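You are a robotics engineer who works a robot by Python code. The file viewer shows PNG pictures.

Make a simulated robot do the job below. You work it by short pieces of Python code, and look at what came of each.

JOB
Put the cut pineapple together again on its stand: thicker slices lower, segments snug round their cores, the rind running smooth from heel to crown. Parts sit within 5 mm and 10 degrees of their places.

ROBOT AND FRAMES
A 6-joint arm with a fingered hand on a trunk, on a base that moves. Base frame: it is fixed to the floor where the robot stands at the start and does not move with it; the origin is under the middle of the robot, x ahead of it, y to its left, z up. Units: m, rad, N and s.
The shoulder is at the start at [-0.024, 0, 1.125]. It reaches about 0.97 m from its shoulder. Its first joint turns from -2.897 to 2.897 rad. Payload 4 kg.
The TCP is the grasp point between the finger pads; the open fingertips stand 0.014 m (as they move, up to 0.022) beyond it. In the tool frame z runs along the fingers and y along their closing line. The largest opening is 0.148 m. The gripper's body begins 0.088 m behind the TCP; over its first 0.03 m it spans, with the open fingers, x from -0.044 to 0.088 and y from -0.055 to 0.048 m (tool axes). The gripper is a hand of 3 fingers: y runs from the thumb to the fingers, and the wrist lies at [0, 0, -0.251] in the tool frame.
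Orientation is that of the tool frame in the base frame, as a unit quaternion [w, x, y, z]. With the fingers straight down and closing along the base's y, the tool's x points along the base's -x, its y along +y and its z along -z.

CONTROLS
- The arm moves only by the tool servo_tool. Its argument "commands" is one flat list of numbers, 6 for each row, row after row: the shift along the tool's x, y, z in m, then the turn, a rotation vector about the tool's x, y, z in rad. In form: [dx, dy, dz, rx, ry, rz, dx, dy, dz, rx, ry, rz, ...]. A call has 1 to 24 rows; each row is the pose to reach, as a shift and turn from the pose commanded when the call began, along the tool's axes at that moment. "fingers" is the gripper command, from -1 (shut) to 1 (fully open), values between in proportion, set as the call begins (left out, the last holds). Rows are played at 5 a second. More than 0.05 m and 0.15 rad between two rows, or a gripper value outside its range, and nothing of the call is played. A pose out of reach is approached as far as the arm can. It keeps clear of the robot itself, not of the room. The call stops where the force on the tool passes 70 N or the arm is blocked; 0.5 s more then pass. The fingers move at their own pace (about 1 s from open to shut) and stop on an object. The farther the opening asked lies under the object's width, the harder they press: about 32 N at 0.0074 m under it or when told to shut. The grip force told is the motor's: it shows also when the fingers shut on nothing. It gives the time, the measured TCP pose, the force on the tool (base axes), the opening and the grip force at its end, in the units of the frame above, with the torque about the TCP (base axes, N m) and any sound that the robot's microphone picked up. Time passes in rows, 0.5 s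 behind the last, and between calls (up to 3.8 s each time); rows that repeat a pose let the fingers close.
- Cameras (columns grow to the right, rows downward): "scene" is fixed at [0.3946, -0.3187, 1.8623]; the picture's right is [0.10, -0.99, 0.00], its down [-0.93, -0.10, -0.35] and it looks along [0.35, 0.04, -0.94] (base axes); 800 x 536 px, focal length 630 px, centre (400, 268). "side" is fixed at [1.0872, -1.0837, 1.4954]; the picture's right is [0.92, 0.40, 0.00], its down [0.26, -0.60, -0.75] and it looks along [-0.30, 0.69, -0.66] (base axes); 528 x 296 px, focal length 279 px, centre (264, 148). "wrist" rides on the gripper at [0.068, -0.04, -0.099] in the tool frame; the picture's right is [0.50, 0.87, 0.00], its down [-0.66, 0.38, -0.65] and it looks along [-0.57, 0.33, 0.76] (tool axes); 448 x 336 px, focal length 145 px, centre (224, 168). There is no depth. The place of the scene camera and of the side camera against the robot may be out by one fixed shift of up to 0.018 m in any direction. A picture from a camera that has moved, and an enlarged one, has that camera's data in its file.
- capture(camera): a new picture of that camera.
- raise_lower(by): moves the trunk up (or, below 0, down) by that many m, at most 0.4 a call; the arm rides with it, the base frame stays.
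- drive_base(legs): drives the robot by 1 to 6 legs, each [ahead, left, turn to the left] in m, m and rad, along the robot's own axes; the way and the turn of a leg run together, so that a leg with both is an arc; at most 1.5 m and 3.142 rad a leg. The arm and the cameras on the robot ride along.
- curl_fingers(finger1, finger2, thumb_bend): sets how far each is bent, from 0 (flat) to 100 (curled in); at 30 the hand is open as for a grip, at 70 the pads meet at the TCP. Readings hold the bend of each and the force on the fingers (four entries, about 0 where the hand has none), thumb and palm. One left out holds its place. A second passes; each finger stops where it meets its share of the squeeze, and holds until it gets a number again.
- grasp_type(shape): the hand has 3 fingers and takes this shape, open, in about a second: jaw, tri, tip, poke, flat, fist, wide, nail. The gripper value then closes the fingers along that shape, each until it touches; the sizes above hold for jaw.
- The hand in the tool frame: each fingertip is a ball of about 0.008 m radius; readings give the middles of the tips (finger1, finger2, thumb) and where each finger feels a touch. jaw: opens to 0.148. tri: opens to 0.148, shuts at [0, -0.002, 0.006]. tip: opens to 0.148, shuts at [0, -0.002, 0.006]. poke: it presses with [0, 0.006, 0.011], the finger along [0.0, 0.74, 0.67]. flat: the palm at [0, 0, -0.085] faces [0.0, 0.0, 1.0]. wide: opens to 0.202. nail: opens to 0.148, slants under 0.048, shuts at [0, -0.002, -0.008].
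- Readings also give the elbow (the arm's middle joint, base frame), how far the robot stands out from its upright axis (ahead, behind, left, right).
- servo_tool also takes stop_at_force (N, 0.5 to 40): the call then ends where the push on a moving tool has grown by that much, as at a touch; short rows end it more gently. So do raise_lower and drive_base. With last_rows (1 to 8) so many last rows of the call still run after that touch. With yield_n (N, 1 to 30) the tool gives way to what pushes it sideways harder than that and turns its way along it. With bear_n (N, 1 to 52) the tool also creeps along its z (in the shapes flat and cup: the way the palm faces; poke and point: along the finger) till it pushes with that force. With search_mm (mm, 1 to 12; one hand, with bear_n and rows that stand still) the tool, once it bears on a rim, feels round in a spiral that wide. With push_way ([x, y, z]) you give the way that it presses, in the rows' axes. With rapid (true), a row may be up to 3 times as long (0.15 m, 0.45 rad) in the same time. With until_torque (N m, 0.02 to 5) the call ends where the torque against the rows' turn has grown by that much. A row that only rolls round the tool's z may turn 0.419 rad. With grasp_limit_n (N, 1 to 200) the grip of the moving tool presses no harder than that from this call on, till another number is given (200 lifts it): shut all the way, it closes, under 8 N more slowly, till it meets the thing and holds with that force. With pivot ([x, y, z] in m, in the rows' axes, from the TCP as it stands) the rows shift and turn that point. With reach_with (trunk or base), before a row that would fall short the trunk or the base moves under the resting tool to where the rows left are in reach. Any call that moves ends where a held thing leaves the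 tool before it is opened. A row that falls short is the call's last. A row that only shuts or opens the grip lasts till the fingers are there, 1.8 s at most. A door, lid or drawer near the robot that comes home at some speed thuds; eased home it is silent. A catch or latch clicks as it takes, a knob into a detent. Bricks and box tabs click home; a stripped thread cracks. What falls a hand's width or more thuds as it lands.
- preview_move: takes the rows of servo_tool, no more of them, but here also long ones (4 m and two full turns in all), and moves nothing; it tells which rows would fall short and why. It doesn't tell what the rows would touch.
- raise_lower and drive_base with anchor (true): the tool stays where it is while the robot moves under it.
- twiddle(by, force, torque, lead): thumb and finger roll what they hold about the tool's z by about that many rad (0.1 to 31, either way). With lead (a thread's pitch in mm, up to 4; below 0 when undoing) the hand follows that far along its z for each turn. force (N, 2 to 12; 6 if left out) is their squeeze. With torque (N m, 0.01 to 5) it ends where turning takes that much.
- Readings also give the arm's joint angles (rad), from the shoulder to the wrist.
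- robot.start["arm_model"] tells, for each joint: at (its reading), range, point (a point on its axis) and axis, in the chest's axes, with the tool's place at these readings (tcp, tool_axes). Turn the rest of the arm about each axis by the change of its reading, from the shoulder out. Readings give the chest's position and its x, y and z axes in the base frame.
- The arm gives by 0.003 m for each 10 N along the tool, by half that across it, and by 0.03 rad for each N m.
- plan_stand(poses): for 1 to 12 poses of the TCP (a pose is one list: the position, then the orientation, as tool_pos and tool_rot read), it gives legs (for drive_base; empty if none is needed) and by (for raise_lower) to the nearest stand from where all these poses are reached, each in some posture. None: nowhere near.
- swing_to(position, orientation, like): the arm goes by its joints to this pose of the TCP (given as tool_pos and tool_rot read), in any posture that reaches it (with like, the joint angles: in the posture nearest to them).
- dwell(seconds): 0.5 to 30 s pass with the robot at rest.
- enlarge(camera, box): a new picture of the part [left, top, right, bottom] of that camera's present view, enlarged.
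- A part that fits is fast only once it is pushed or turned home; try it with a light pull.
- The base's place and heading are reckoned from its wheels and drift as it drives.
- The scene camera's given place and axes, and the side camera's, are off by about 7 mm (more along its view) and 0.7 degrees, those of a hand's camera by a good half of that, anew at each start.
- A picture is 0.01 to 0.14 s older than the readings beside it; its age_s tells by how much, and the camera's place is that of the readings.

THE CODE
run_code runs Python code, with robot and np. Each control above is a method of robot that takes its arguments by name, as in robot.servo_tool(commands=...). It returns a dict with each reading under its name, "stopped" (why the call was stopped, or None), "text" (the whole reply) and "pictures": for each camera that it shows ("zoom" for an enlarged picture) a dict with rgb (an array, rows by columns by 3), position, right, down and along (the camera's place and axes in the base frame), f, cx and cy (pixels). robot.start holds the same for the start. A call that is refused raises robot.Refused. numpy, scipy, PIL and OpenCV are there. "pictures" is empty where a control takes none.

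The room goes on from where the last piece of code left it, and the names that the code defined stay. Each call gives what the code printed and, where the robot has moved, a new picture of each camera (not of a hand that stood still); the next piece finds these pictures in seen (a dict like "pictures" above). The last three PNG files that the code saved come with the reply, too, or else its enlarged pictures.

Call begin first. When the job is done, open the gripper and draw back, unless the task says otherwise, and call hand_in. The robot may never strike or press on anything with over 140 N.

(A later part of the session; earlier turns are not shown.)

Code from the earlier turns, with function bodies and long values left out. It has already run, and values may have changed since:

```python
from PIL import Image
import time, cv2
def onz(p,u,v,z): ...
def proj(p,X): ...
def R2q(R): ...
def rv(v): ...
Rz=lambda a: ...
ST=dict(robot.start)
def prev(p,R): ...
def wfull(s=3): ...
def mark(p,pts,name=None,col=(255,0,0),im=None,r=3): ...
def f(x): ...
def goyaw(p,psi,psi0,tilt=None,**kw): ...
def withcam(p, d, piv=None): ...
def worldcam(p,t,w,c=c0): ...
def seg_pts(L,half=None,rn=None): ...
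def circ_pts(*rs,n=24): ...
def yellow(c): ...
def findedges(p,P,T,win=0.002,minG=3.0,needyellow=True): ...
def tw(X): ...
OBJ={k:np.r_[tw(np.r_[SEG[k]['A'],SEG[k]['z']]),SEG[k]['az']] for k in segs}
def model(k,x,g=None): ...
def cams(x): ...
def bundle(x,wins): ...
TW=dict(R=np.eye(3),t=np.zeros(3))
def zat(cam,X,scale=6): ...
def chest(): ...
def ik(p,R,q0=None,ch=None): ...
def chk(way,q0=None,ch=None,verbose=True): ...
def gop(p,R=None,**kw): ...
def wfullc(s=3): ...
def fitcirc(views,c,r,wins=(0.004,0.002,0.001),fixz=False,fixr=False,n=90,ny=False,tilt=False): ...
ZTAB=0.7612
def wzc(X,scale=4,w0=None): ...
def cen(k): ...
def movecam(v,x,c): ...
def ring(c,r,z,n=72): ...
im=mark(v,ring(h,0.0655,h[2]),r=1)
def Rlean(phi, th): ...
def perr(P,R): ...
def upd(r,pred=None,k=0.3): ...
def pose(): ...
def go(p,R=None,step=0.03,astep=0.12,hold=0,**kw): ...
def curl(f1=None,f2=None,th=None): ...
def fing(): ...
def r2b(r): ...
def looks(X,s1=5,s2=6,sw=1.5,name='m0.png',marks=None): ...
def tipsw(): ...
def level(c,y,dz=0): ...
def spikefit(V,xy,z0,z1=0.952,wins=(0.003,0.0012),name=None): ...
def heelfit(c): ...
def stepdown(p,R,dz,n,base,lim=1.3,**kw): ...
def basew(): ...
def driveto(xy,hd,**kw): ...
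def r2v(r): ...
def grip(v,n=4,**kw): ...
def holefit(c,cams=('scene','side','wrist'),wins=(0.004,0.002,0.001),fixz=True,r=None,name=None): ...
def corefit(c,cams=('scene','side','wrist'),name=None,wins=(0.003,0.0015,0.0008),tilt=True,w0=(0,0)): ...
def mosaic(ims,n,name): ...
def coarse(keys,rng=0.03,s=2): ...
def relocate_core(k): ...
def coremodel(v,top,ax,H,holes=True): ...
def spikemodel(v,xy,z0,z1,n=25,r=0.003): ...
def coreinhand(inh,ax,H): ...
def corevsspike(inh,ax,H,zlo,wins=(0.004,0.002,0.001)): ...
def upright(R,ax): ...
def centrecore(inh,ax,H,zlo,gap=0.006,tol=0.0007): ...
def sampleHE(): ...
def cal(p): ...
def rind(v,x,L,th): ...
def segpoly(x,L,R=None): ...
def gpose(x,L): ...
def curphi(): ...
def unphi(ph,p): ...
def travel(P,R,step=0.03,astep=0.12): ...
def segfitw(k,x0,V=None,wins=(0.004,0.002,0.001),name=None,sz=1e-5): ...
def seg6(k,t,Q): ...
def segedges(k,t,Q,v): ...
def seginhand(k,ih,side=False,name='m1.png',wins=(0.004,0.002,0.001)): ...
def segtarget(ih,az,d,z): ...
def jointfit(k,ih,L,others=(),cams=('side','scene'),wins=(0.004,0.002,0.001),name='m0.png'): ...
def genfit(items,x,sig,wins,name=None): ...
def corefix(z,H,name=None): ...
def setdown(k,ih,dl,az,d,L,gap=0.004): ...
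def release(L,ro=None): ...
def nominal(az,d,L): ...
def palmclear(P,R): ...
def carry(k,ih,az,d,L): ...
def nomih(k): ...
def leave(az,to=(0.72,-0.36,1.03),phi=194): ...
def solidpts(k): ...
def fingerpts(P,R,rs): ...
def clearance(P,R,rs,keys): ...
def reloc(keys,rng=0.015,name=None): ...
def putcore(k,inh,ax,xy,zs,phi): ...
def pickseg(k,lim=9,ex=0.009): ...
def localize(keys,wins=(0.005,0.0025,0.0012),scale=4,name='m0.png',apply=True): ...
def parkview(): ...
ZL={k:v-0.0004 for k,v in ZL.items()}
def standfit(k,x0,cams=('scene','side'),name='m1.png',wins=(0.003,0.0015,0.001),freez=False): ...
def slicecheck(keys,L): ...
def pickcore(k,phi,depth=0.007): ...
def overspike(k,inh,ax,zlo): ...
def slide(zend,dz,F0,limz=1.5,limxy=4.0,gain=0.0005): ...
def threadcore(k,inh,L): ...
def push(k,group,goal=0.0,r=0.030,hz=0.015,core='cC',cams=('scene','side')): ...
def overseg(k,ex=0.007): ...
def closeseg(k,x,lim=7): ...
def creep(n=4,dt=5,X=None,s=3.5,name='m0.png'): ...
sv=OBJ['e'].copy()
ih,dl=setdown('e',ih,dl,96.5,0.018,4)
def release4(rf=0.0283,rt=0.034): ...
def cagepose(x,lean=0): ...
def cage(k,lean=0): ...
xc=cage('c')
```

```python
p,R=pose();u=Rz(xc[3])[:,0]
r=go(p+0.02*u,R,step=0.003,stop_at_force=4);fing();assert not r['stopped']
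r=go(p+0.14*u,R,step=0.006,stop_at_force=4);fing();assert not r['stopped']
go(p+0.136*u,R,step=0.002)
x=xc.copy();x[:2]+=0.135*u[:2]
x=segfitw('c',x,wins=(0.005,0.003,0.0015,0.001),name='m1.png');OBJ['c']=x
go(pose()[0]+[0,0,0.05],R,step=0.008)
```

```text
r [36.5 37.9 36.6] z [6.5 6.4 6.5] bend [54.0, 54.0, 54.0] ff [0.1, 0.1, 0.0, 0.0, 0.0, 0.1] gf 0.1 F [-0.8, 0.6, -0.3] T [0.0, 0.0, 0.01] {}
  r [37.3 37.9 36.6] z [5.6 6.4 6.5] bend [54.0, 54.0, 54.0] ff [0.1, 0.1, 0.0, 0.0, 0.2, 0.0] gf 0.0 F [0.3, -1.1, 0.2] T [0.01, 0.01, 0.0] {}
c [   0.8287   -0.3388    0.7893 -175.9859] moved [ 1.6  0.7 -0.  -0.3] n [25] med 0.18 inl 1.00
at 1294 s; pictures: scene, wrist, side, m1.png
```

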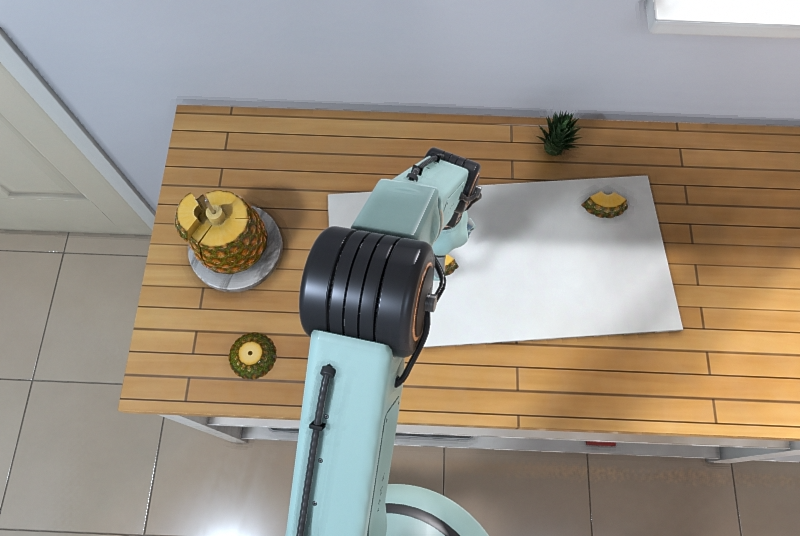

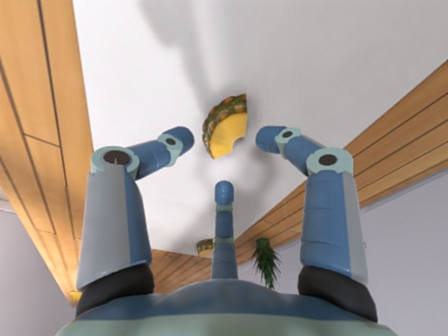

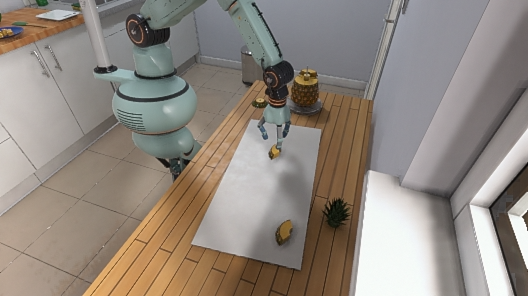

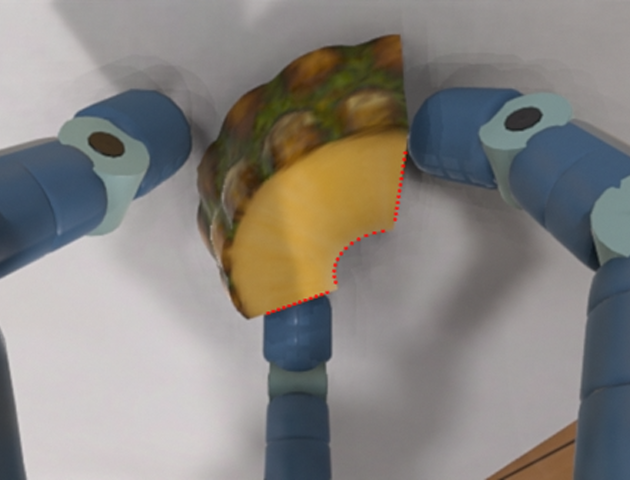

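```python
go(np.r_[pose()[0][:2],0.95],step=0.03)
travel([0.74,-0.27,0.98],Rlean(184,0)[0])
print(basew())
driveto([0.26,-0.58],94)
```

```text
(array([ 0.2374, -0.2357]), np.float64(1.660622392602245))
base (array([ 0.2547, -0.5736]), np.float64(1.628622392602245)) tool [ 0.761  -0.6205  0.9778]
at 1299 s; pictures: scene, wrist, side
```

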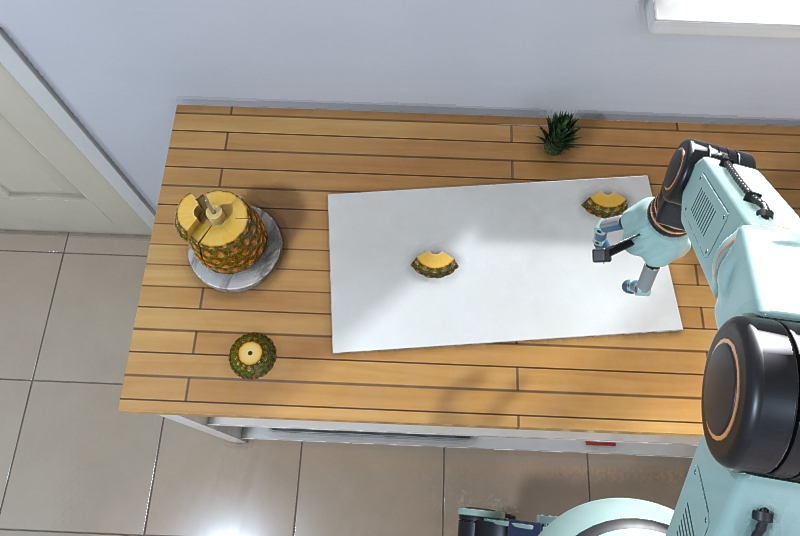

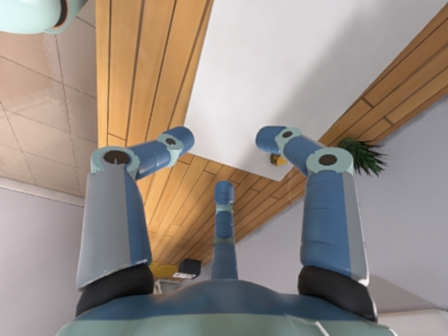

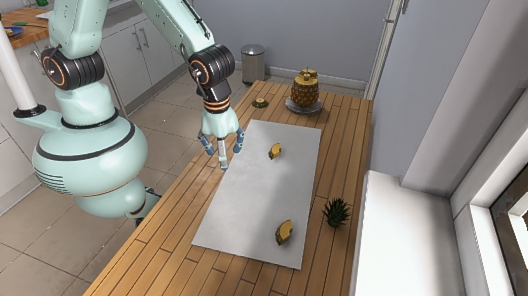

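```python
def boardfit(k,name=None):
    x0=OBJ[k].copy();c=x0[:3]+Rz(x0[3])@[0.02,0,0];V=[zat('scene',c),zat('side',c)]
    x,info=genfit([(v,lambda x:model(k,x),True) for v in V],x0,[0.004,0.004,0.001,4],(0.004,0.002,0.001),name)
    print(k,x,np.round((x-x0)*[1000,1000,1000,1],1),info);OBJ[k]=x;return x
boardfit('c');boardfit('f')
travel([0.86,-0.50,0.93],Rlean(235,0)[0]);grip(r2v(0.06),4)
reloc(['c','f'],rng=0.018,name='m1.png')
CR=np.array([1.07,-0.54,0.80])
V=looks(CR,6,6,3)
```

```text
c [   0.8287   -0.339     0.7893 -176.1422] [ 0.1 -0.2 -0.  -0.2] n [36, 36] med 0.07 inl 1.00
f [   0.9837   -0.6497    0.7902 -177.712 ] [ 0. -0. -0. -0.] n [36, 36] med 0.08 inl 1.00
  r [60.  60.5 59.5] z [6.8 6.3 6.5] bend [42.0, 42.0, 43.0] ff [0.0, 0.1, 0.0, 0.1, 0.1, 0.0] gf 0.1 F [-0.1, 0.3, -0.4] T [-0.01, -0.01, 0.0] {}
coarse 717 180 1.734723475976807e-17 0.0015000000000000187 0.0
loc [-0.0011 -0.0011  0.0015 -0.0024] {'c': 36, 'f': 36} med 0.08 inl 0.99
base (array([ 0.2535, -0.5753]), np.float64(1.6261982175683736))
at 1302 s; pictures: scene, wrist, side, m1.png, m0.png
```

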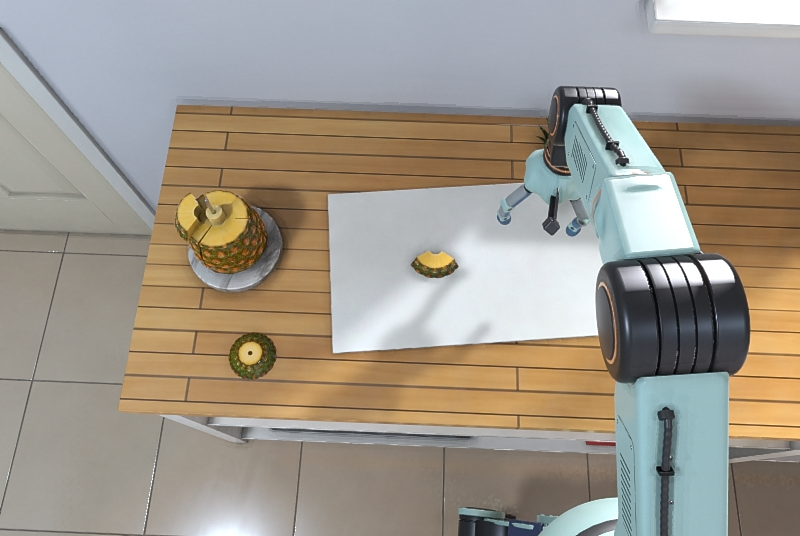

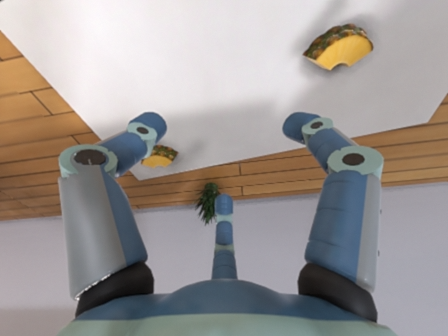

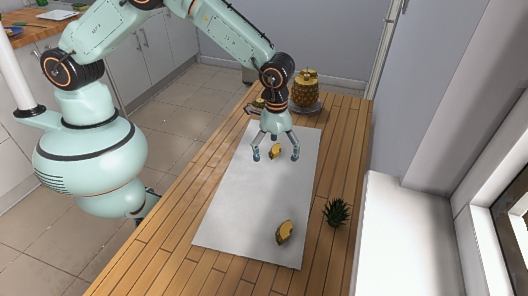

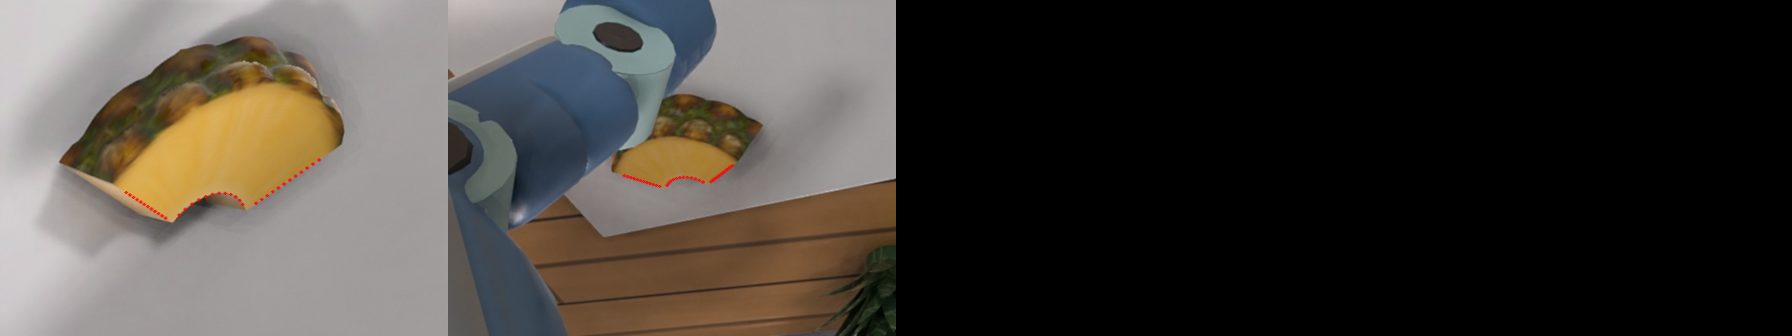

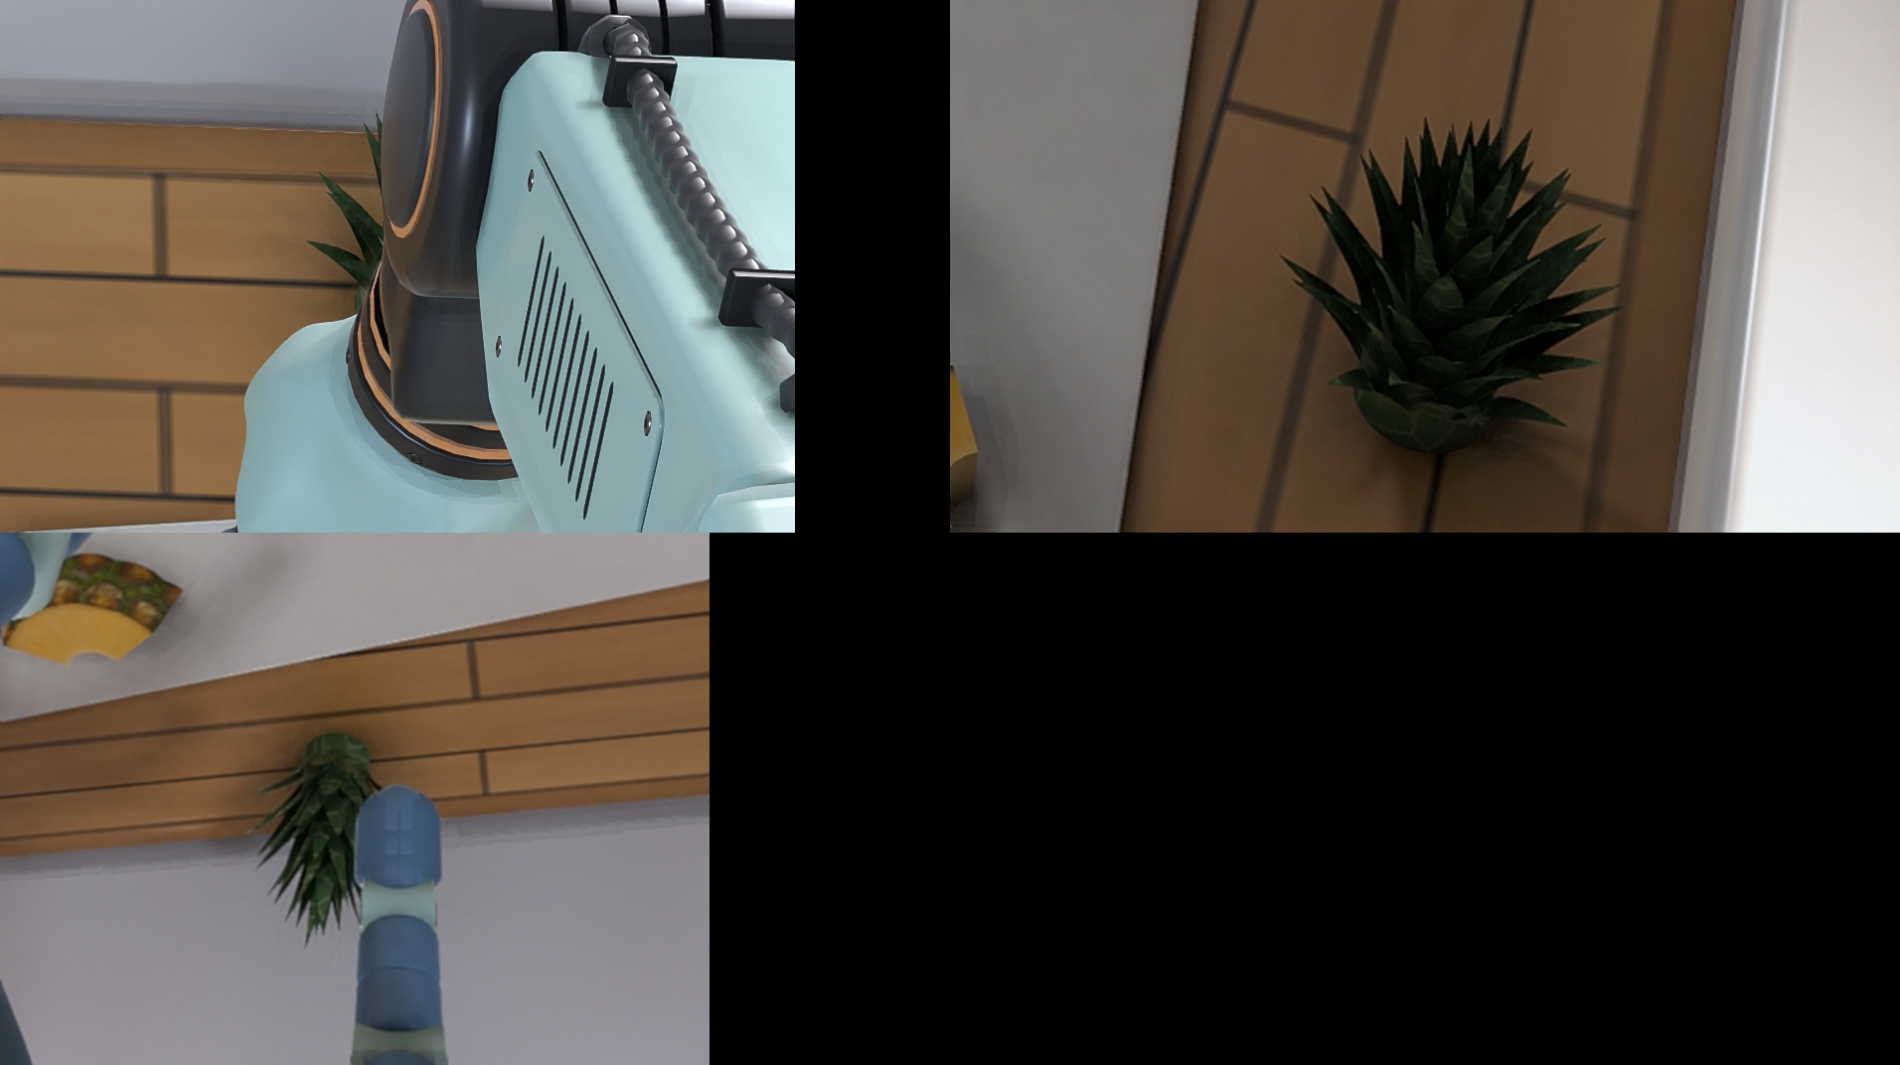

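```python
P,R=cagepose(OBJ['f'],0);print(P)
travel([0.88,-0.65,0.90],R)
print(chk([(np.r_[P[:2],0.88],R),(P,R)]))
xf=cage('f')
```

```text
[ 0.9602 -0.6507  0.7877]
chk True err 0.0001 marg 0.59 q [ 1.6841  1.4099  0.      0.6208  0.147   1.1303 -0.16  ]
True
  r [36.6 37.3 37.7] z [5.8 6.7 4.6] bend [54.0, 54.0, 53.0] ff [0.0, 0.0, 0.0, 0.0, 0.0, 0.1] gf 0.0 F [0.0, -0.5, 0.1] T [0.01, 0.03, 0.0] {}
f [   0.9804   -0.651     0.7902 -177.9649] moved [-3.2 -1.2 -0.  -0.3] n [36] med 0.16 inl 0.92
[(4.4, 'f'), (4.1, 'f'), (5.5, 'f')]
chk True err 0.0000 marg 0.62 q [ 1.6861  1.393   0.      0.658   0.1483  1.1105 -0.1609]
  r [36.6 37.3 37.7] z [5.8 6.7 4.6] bend [54.0, 54.0, 53.0] ff [0.0, 0.0, 0.0, 0.0, 0.1, 0.0] gf 0.1 F [-0.4, 0.1, 0.2] T [0.0, 0.0, -0.02] {}
f [   0.9816   -0.6514    0.7902 -177.368 ] moved [ 1.1 -0.4 -0.   0.6] n [25] med 0.21 inl 0.92
at 1312 s; pictures: scene, wrist, side, m2.png, m1.png
```

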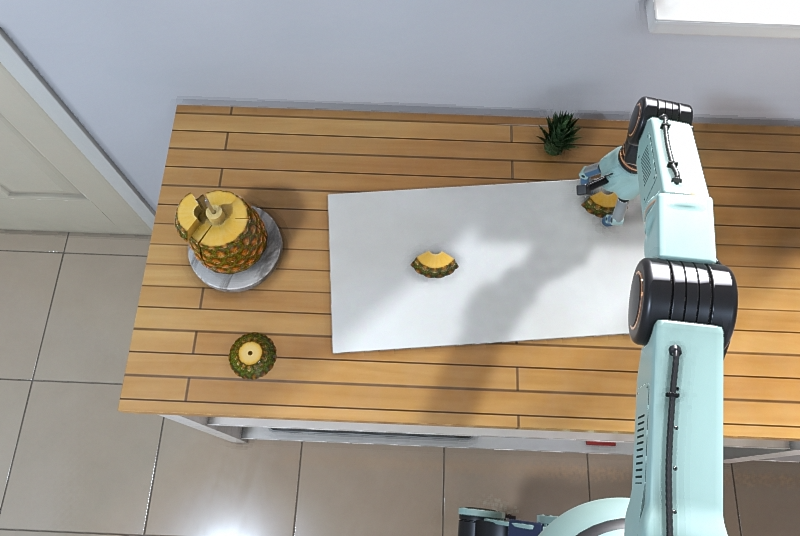

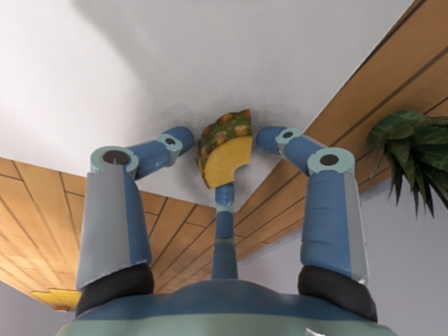

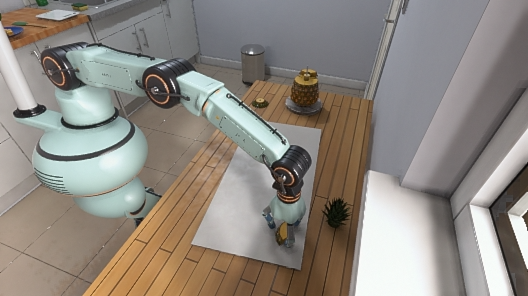

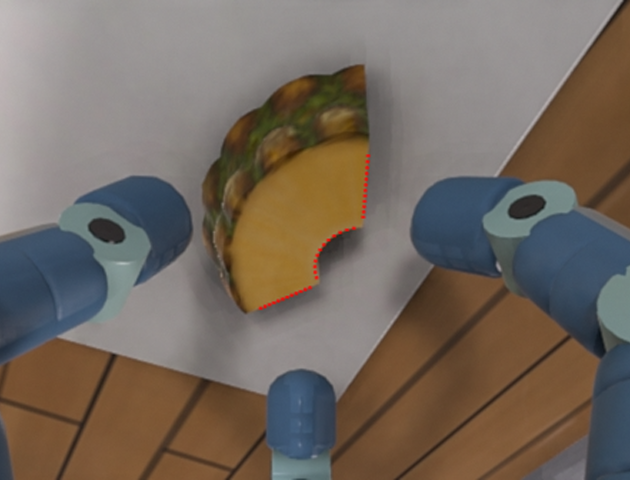

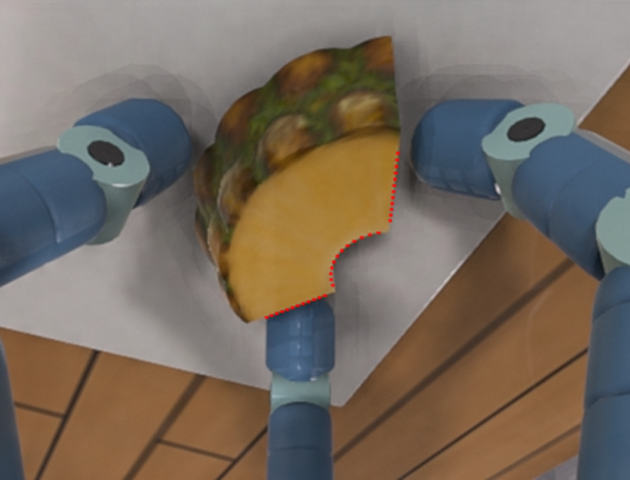

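```python
CV=[V[2],wzc(np.array([1.065,-0.54,0.795]),3)]
p,R=pose();az=xf[3]%360
r=go(p+0.012*Rz(az)[:,0],R,step=0.003,stop_at_force=4);assert not r['stopped']
q=p+0.012*Rz(az)[:,0];n=8
for i in range(n):
    da=-50/n;q=q+0.029*Rz(az+da/2)[:,0];az+=da
    r=go(q,Rlean(az,0)[0],step=0.006,stop_at_force=4);assert not r['stopped']
fing();u=Rz(az)[:,0];go(q-0.004*u,step=0.002)
x=xf.copy();x[:2]=(q-0.029*u)[:2];x[3]=az
x=segfitw('f',x,wins=(0.005,0.003,0.0015,0.001),name='m1.png');OBJ['f']=x
go(pose()[0]+[0,0,0.06],step=0.008)
im=CV[1]['rgb'];Image.fromarray(cv2.resize(np.clip((im/255.)**0.6*255,0,255).astype(np.uint8),None,fx=2.5,fy=2.5,interpolation=cv2.INTER_CUBIC)).save('m0.png')
```

```text
r [36.6 37.3 37.7] z [5.8 6.7 4.6] bend [54.0, 54.0, 53.0] ff [0.2, 0.1, 0.0, 0.1, 0.1, 0.0] gf 0.1 F [-0.4, -0.6, 0.2] T [0.02, -0.01, 0.06] {}
f [  0.7573  -0.588    0.7902 133.6627] moved [ 0.6  0.6 -0.   1. ] n [25] med 0.08 inl 0.96
Traceback (most recent call last):
  File "code138", line 12, in <module>
    im=CV[1]['rgb'];Image.fromarray(cv2.resize(np.clip((im/255.)**0.6*255,0,255).astype(np.uint8),None,fx=2.5,fy=2.5,interpolation=cv2.INTER_CUBIC)).save('m0.png')
       ~~~~~^^^^^^^
TypeError: 'NoneType' object is not subscriptable
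at 1328 s; pictures: scene, wrist, side, m1.png
```

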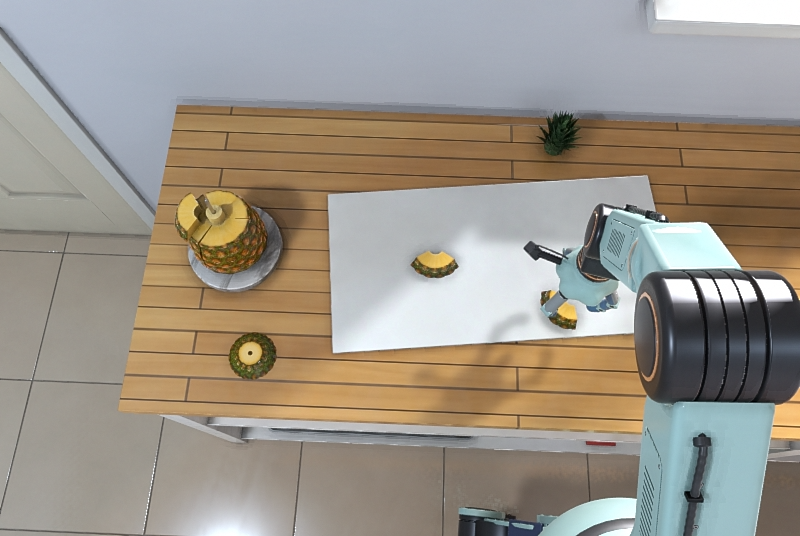

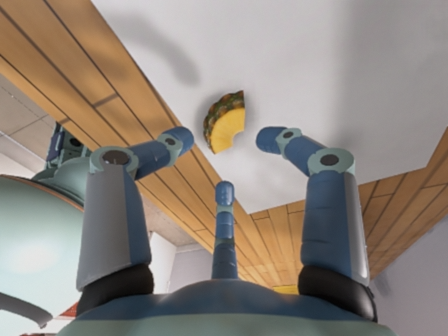

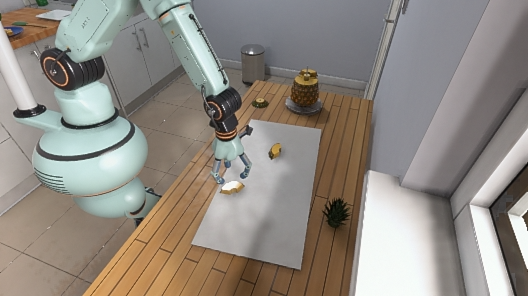

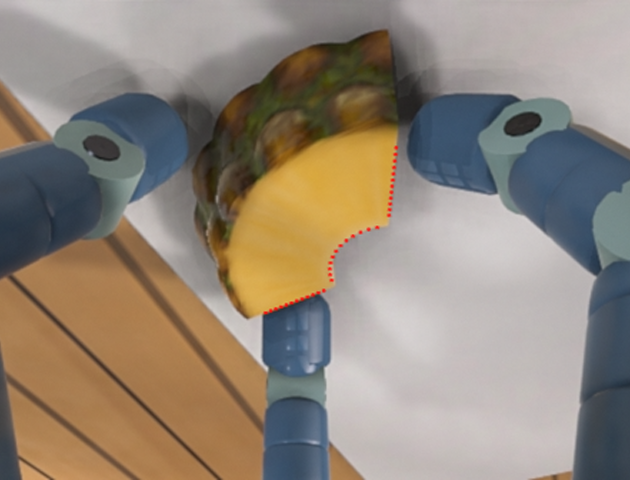

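```python
go(np.r_[pose()[0][:2],0.92])
print(ST['text'][:1500])
for lean in(0,15,25,35):
    R=Rlean(180,lean)[0];P=np.array([1.07,-0.54,0.80])
    pb=TW['R'].T@(P-TW['t']);q=R2q(TW['R'].T@R)
    try:
        r=robot.plan_stand(poses=[[float(v) for v in np.r_[pb,q]]]);print(lean,r['text'][:400])
    except Exception as e:print(lean,e)
print(prev(np.array([1.07,-0.54,0.80]),Rlean(180,0)[0]))
```

```text
time_s: 1329.2
tool_pos: [0.7419, -0.5603, 0.9204]
tool_rot: [0.0, 0.931, 0.365, 0.0]
wrist_force: [0.0, 0.0, 0.5]
ft_torque: [0.01, 0.01, 0.0]
width: 0.0603
gripper_force: 0.1
shape: jaw
bend: [54.0, 54.0, 53.0]
finger forces: [0.0, 0.1, 0.0, 0.0, 0.0, 0.0]
fingertips: [[0.0314, 0.0188, 0.0058], [-0.0322, 0.0189, 0.0067], [-0.0005, -0.0377, 0.0046]]
joint angles: [1.578, 0.578, 0.0, 1.888, 0.209, 0.686, 0.712]
elbow: [0.4929, -0.5423, 1.4135]
joints allow a turn about the tool's z of: [2.269, -3.665]
trunk travel left (down, up): [-0.274, 0.043]
robot x, y, heading: [0.2567, -0.5691, 1.629]
stands out: [0.26, 0.279, 0.358, 0.556]
chest position: [0.2633, -0.6226, 1.1278]
chest axes: [[-0.0595, 0.9893, -0.1334], [-0.9982, -0.06, 0.0], [-0.008, 0.1332, 0.9911]]
0 legs: None
by: None
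15 legs: None
by: None
25 legs: None
by: None
35 legs: []
by: -0.1
would fall short: row 6, 7, 8 (row 6: the arm is stretched; short by 0.011 m and 0.017 rad; no clear posture reaches the last pose from here; it does with the base 0.0 m ahead and -0.2 to the left; with reach_with the robot looks for a place from which the rows are in reach)
fingertips at the last pose, as now bent (base frame): [[1.093, -0.501, 0.793], [1.093, -0.565, 0.793], [1.036, -0.533, 0.795]]
at 1329 s; pictures: scene, wrist, side
```

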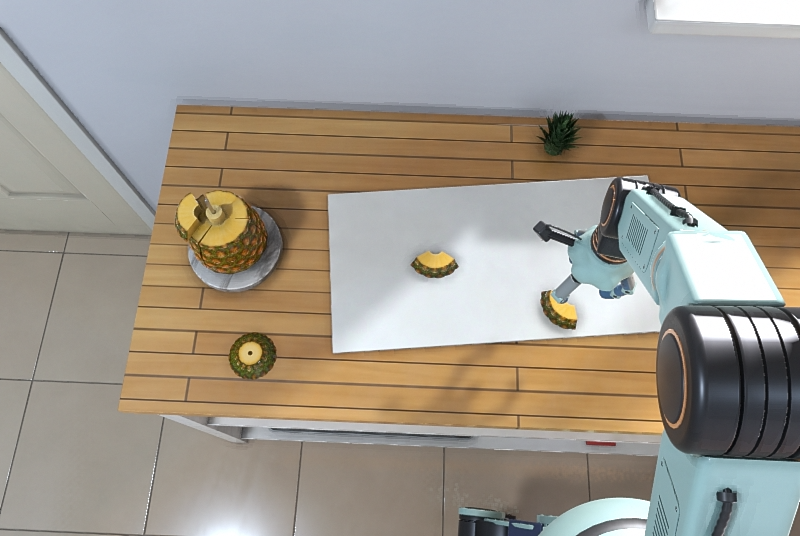

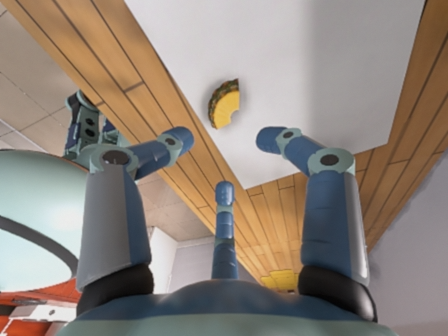

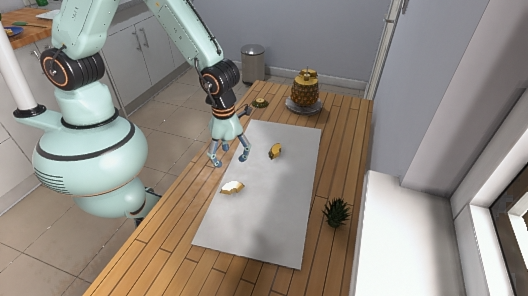

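```python
def Rtilt(phi,dirn,th):
    # wrist leans th deg towards azimuth dirn
    u=Rz(dirn)[:,0];return rv(np.cross([0,0,1.],u)*np.radians(th))@Rlean(phi,0)[0]
for th in(22,26,30,34,38):
    out=[]
    for z in(0.785,0.80,0.83):
        q,e=ik(np.array([1.07,-0.54,z]),Rtilt(180,184,th),[1.68,1.4,0,0.6,0.15,1.1,-0.16]);out.append((round(e,4),round(q[3],2)))
    print(th,out)
grip(r2v(0.075),3)
CV=[]
for P,R in(([0.96,-0.56,0.86],Rtilt(200,184,30)),([0.985,-0.49,0.84],Rtilt(195,184,30)),([0.985,-0.64,0.85],Rtilt(235,184,28))):
    travel(P,R,step=0.025);upd(robot.dwell(seconds=0.5),k=0.1)
    CV.append(wzc(np.array([1.07,-0.54,0.80]),2.6))
CV+= [zat('side',np.array([1.07,-0.54,0.80]))]
def bright(im,g=0.6):return np.clip((im/255.)**g*255,0,255).astype(np.uint8)
mosaic([cv2.resize(bright(v['rgb']),None,fx=2,fy=2,interpolation=cv2.INTER_CUBIC) for v in CV[:3]],2,'m0.png')
```

```text
22 [(np.float64(0.1127), np.float64(1.38)), (np.float64(0.0015), np.float64(0.26)), (np.float64(0.0), np.float64(0.33))]
26 [(np.float64(0.0), np.float64(0.56)), (np.float64(0.0), np.float64(0.59)), (np.float64(0.0001), np.float64(0.64))]
30 [(np.float64(0.0), np.float64(0.74)), (np.float64(0.0), np.float64(0.76)), (np.float64(0.0), np.float64(0.8))]
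34 [(np.float64(0.0001), np.float64(0.86)), (np.float64(0.0), np.float64(0.88)), (np.float64(0.0), np.float64(0.92))]
38 [(np.float64(0.0), np.float64(0.95)), (np.float64(0.0), np.float64(0.98)), (np.float64(0.0001), np.float64(1.01))]
  r [75.4 76.1 75.2] z [6.1 5.2 5.4] bend [34.0, 34.0, 34.0] ff [0.1, 0.1, 0.0, 0.0, 0.0, 0.1] gf 0.1 F [0.4, -1.3, -0.5] T [-0.01, -0.01, 0.01] {}
at 1338 s; pictures: scene, wrist, side, m0.png
```

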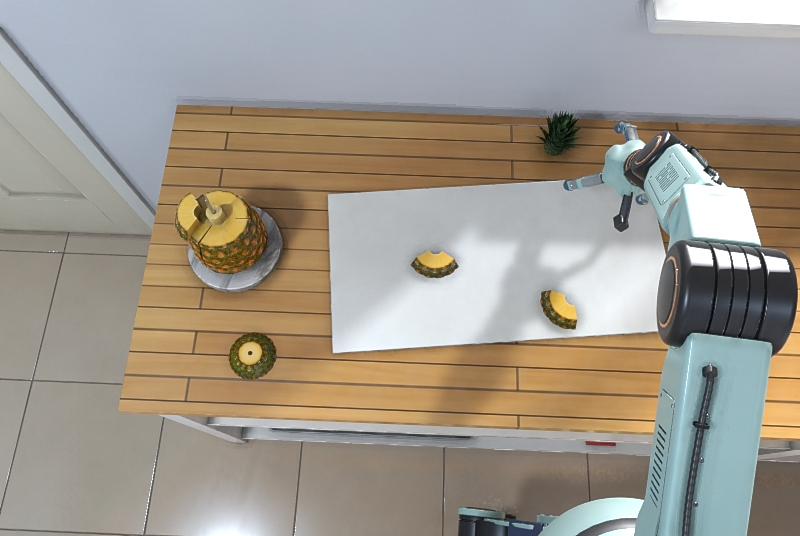

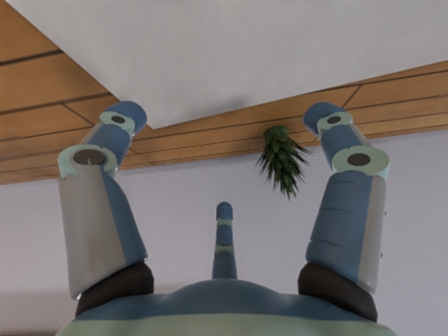

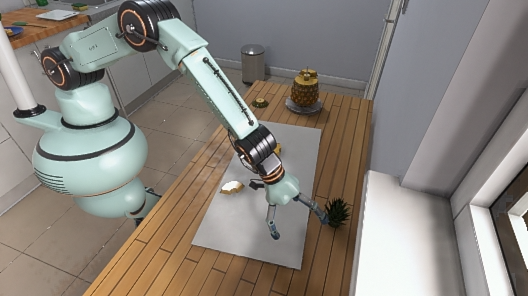

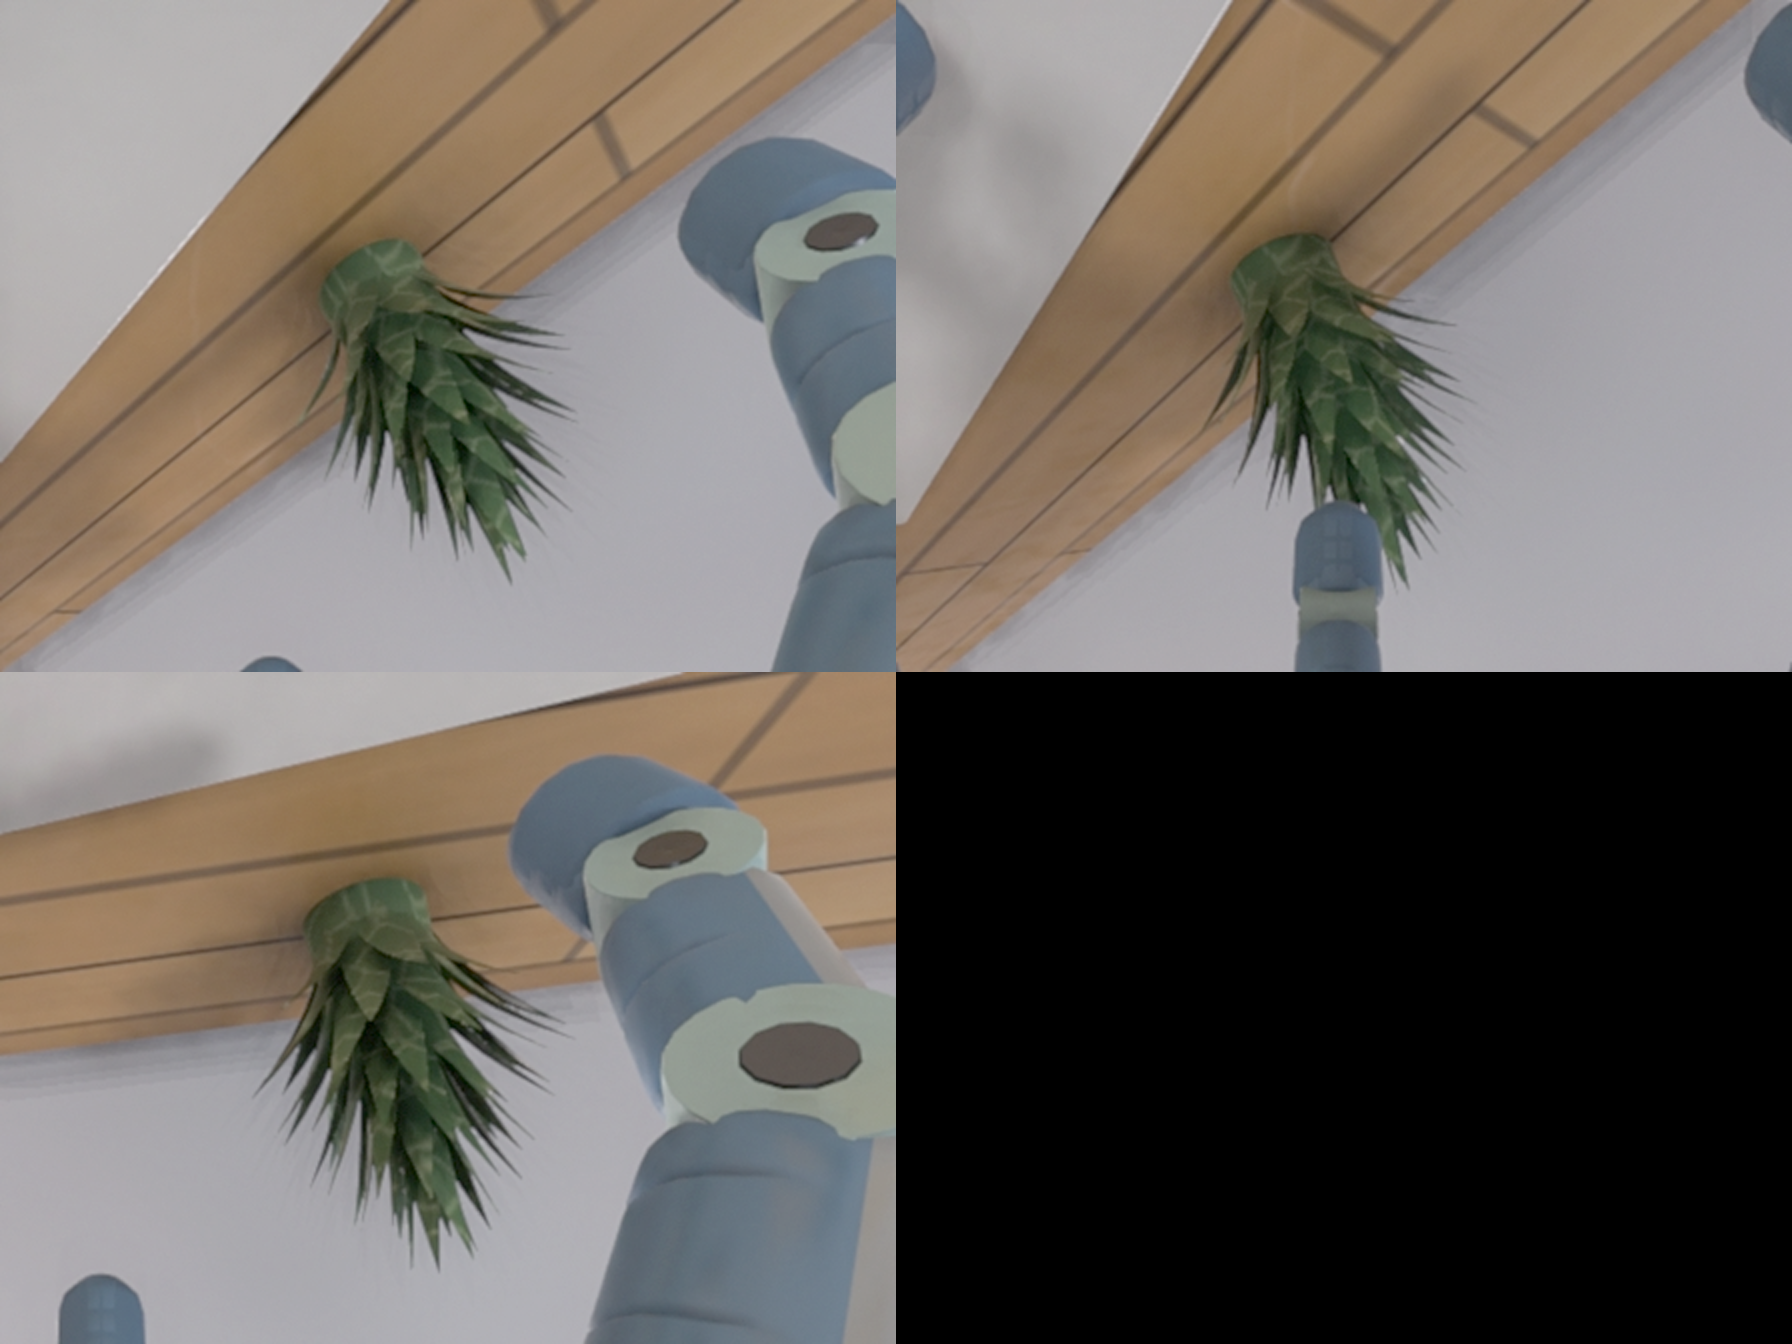

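```python
CV=CV[:4]+[zat('scene',np.array([1.07,-0.54,0.80]))]
def basearc(v,c,r,z,n=30,span=75):
    d=v['position'][:2]-c[:2];a0=np.arctan2(d[1],d[0]);a=a0+np.radians(np.linspace(-span,span,n))
    return np.c_[c[0]+r*np.cos(a),c[1]+r*np.sin(a),np.full(n,z)],np.c_[-np.sin(a),np.cos(a),0*a]
a=onz(CV[2],372/2,(880-672)/2,ZTAB);print(a)
d=a[:2]-CV[2]['position'][:2];c0=a[:2]+0.019*d/np.linalg.norm(d);print(c0)
for grp in(CV[:3],CV[3:],CV):
    x,info=genfit([(v,(lambda v:lambda x:basearc(v,x,x[2],ZTAB+0.0004))(v),False) for v in grp],np.r_[c0,0.019],[0.004,0.004,0.002],(0.004,0.002,0.001),'m1.png');print(x,info)
CRN=np.r_[x[:2],ZTAB]
def vert(v,c,w=0.06,h=0.12,res=0.00025,z0=-0.01):
    d=np.r_[v['position'][:2]-c[:2],0];d/=np.linalg.norm(d);n=np.cross([0,0,1.],d)
    s,t=np.meshgrid(np.arange(-w,w,res),np.arange(h,z0,-res));X=c+s[...,None]*n+t[...,None]*np.array([0,0,1.])
    uv=proj(v,X).astype(np.float32);im=bright(cv2.remap(v['rgb'],uv[...,0]-.5,uv[...,1]-.5,cv2.INTER_CUBIC)).copy()
    for zz in np.arange(0,h,0.01):
        for ss in np.arange(-0.05,0.051,0.01):cv2.circle(im,(int((ss+w)/res),int((h-zz)/res)),2,(255,0,0) if abs(ss)>1e-6 else (255,255,0),-1)
    return im
mosaic([vert(v,CRN) for v in CV[:4]],4,'m0.png')
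```

```text
[ 1.0585 -0.557   0.7612]
[ 1.076  -0.5496]
[ 1.0767 -0.5545  0.0195] n [30, 29, 30] med 0.35 inl 0.93
[ 1.0776 -0.5495  0.0198] n [18, 24] med 1.12 inl 0.62
[ 1.0758 -0.5539  0.0183] n [30, 30, 30, 17, 24] med 0.67 inl 0.79
at 1338 s; pictures: m1.png, m0.png
```

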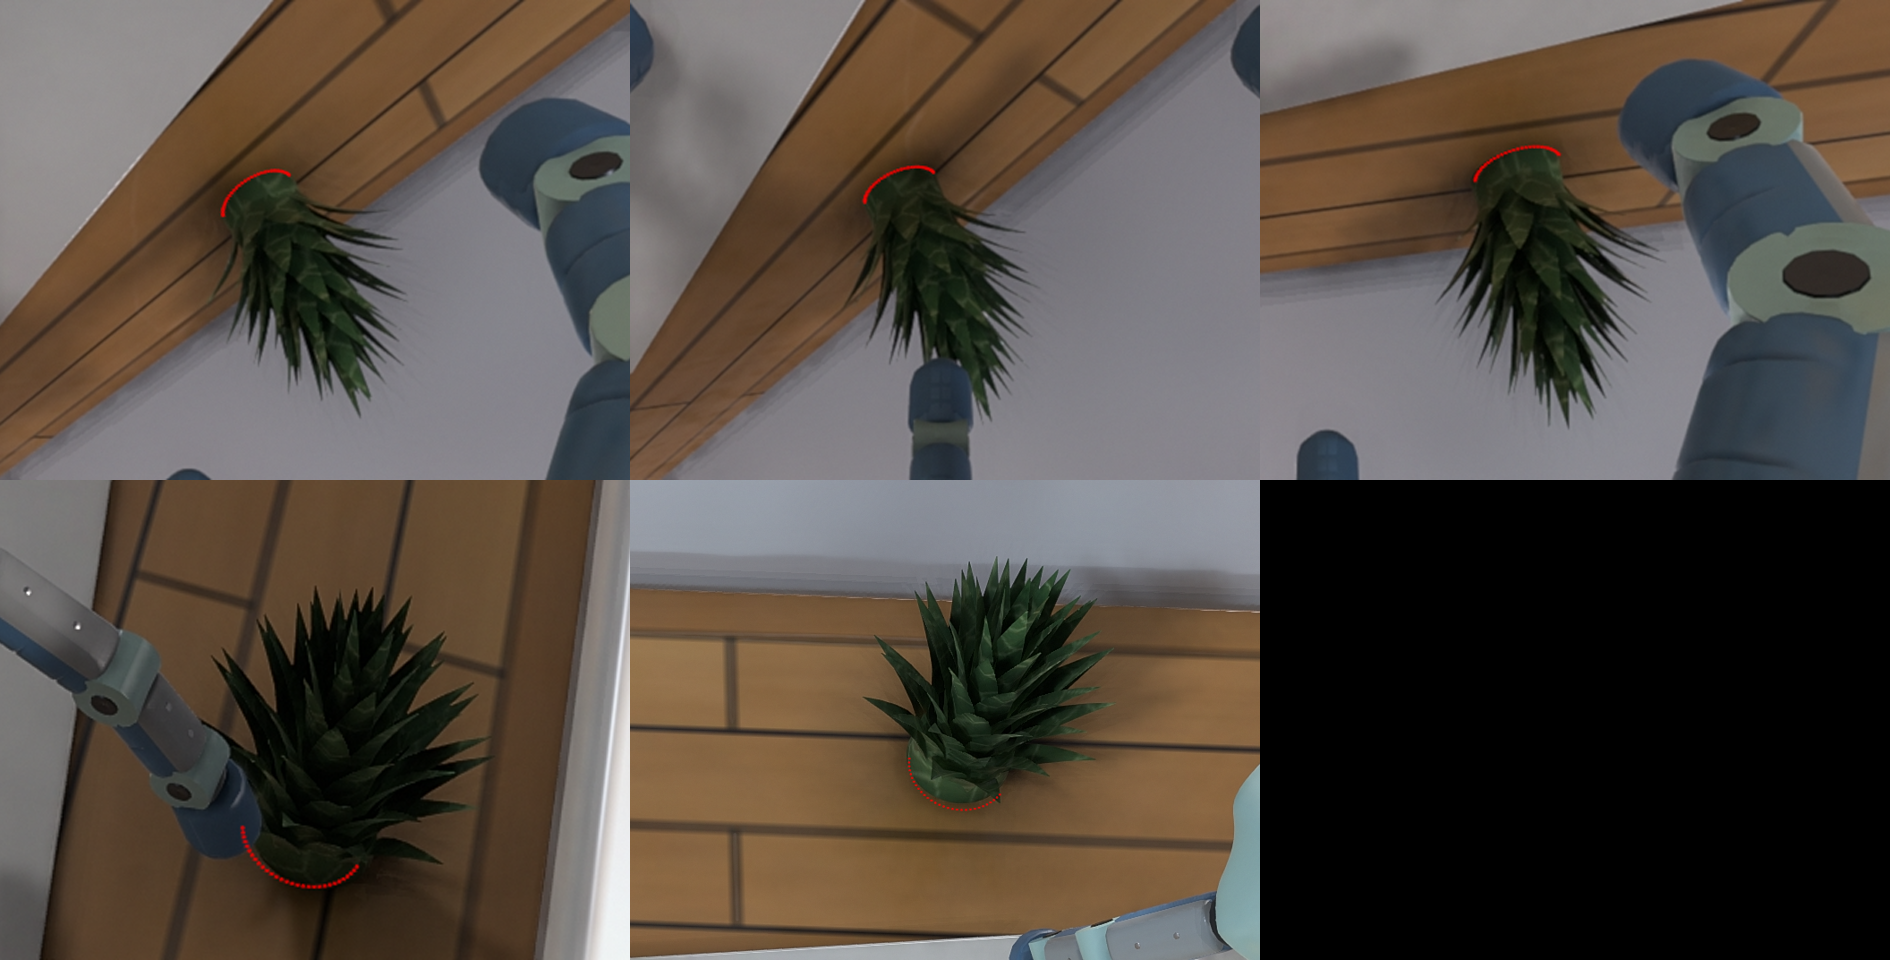

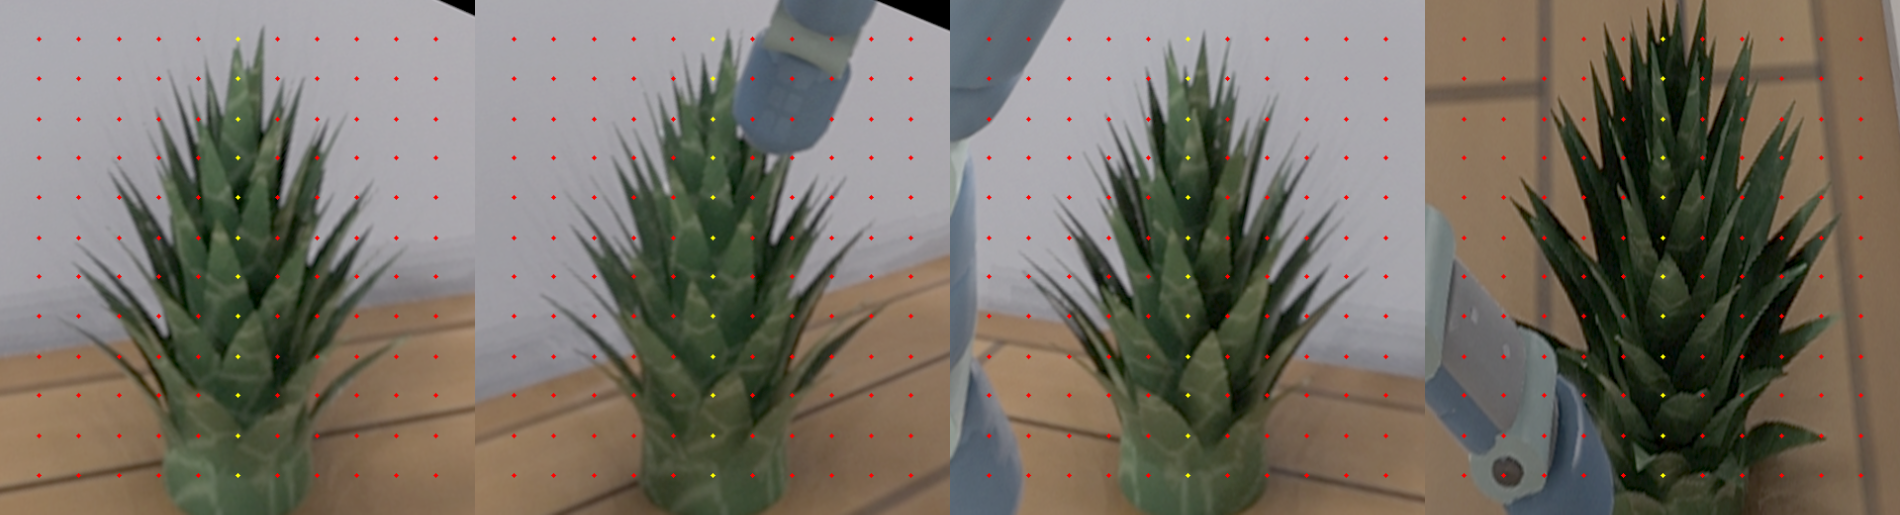

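```python
for v,uv in((CV[2],(10,1054-672)),(CV[2],(270,1020-672)),(CV[2],(600,988-672)),(CV[0],(100,620)),(CV[0],(600,252))):
    print(onz(v,uv[0]/2,uv[1]/2,ZTAB))
CRN=np.array([1.0767,-0.5545,ZTAB])
def crownpose(c,h,R):return c+[0,0,h]-0.006*R[:,2]
for th in(24,26,28,30):
    R=Rtilt(214,184,th);P=crownpose(CRN,0.04,R)
    q,e=ik(P,R);print(th,round(e,4),q,prev(P,R)[:150].replace('\n',' '))
R=Rtilt(214,184,27);P=crownpose(CRN,0.04,R)
for f in fingerpts(P,R,[0.06]*3):print(f[0]-CRN,f[:,0].max()+0.0105)
```

```text
[ 1.1525 -0.6816  0.7612]
[ 1.1442 -0.5745  0.7612]
[ 1.144  -0.4435  0.7612]
[ 1.1844 -0.808   0.7612]
[ 1.1549 -0.4848  0.7612]
24 0.0 [ 1.5594  1.5     0.      0.4018  0.1674  0.823  -0.5843] every row is in reach fingertips at the last pose, as now bent (base frame): [[1.075, -0.472, 0.804], [1.143, -0.58, 0.83], [1.024, -0.589, 0.777]]
26 0.0 [ 1.5587  1.4315  0.      0.5585  0.1869  0.7013 -0.6085] every row is in reach fingertips at the last pose, as now bent (base frame): [[1.075, -0.472, 0.804], [1.142, -0.58, 0.832], [1.025, -0.589, 0.775]]
28 0.0 [ 1.5579  1.3895  0.      0.6609  0.2074  0.6071 -0.6312] every row is in reach fingertips at the last pose, as now bent (base frame): [[1.075, -0.472, 0.804], [1.141, -0.58, 0.834], [1.026, -0.589, 0.773]]
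30 0.0002 [ 1.5571  1.3573  0.      0.7441  0.2322  0.5226 -0.6576] every row is in reach fingertips at the last pose, as now bent (base frame): [[1.075, -0.472, 0.804], [1.14, -0.58, 0.836], [1.027, -0.588, 0.771]]
[-0.0043  0.0618  0.04  ] 1.0828750986278641
[ 0.0499 -0.0276  0.0644] 1.1370872372841072
[-0.0456 -0.0343  0.0156] 1.0416376640880283
at 1338 s; pictures: scene, wrist, side
```

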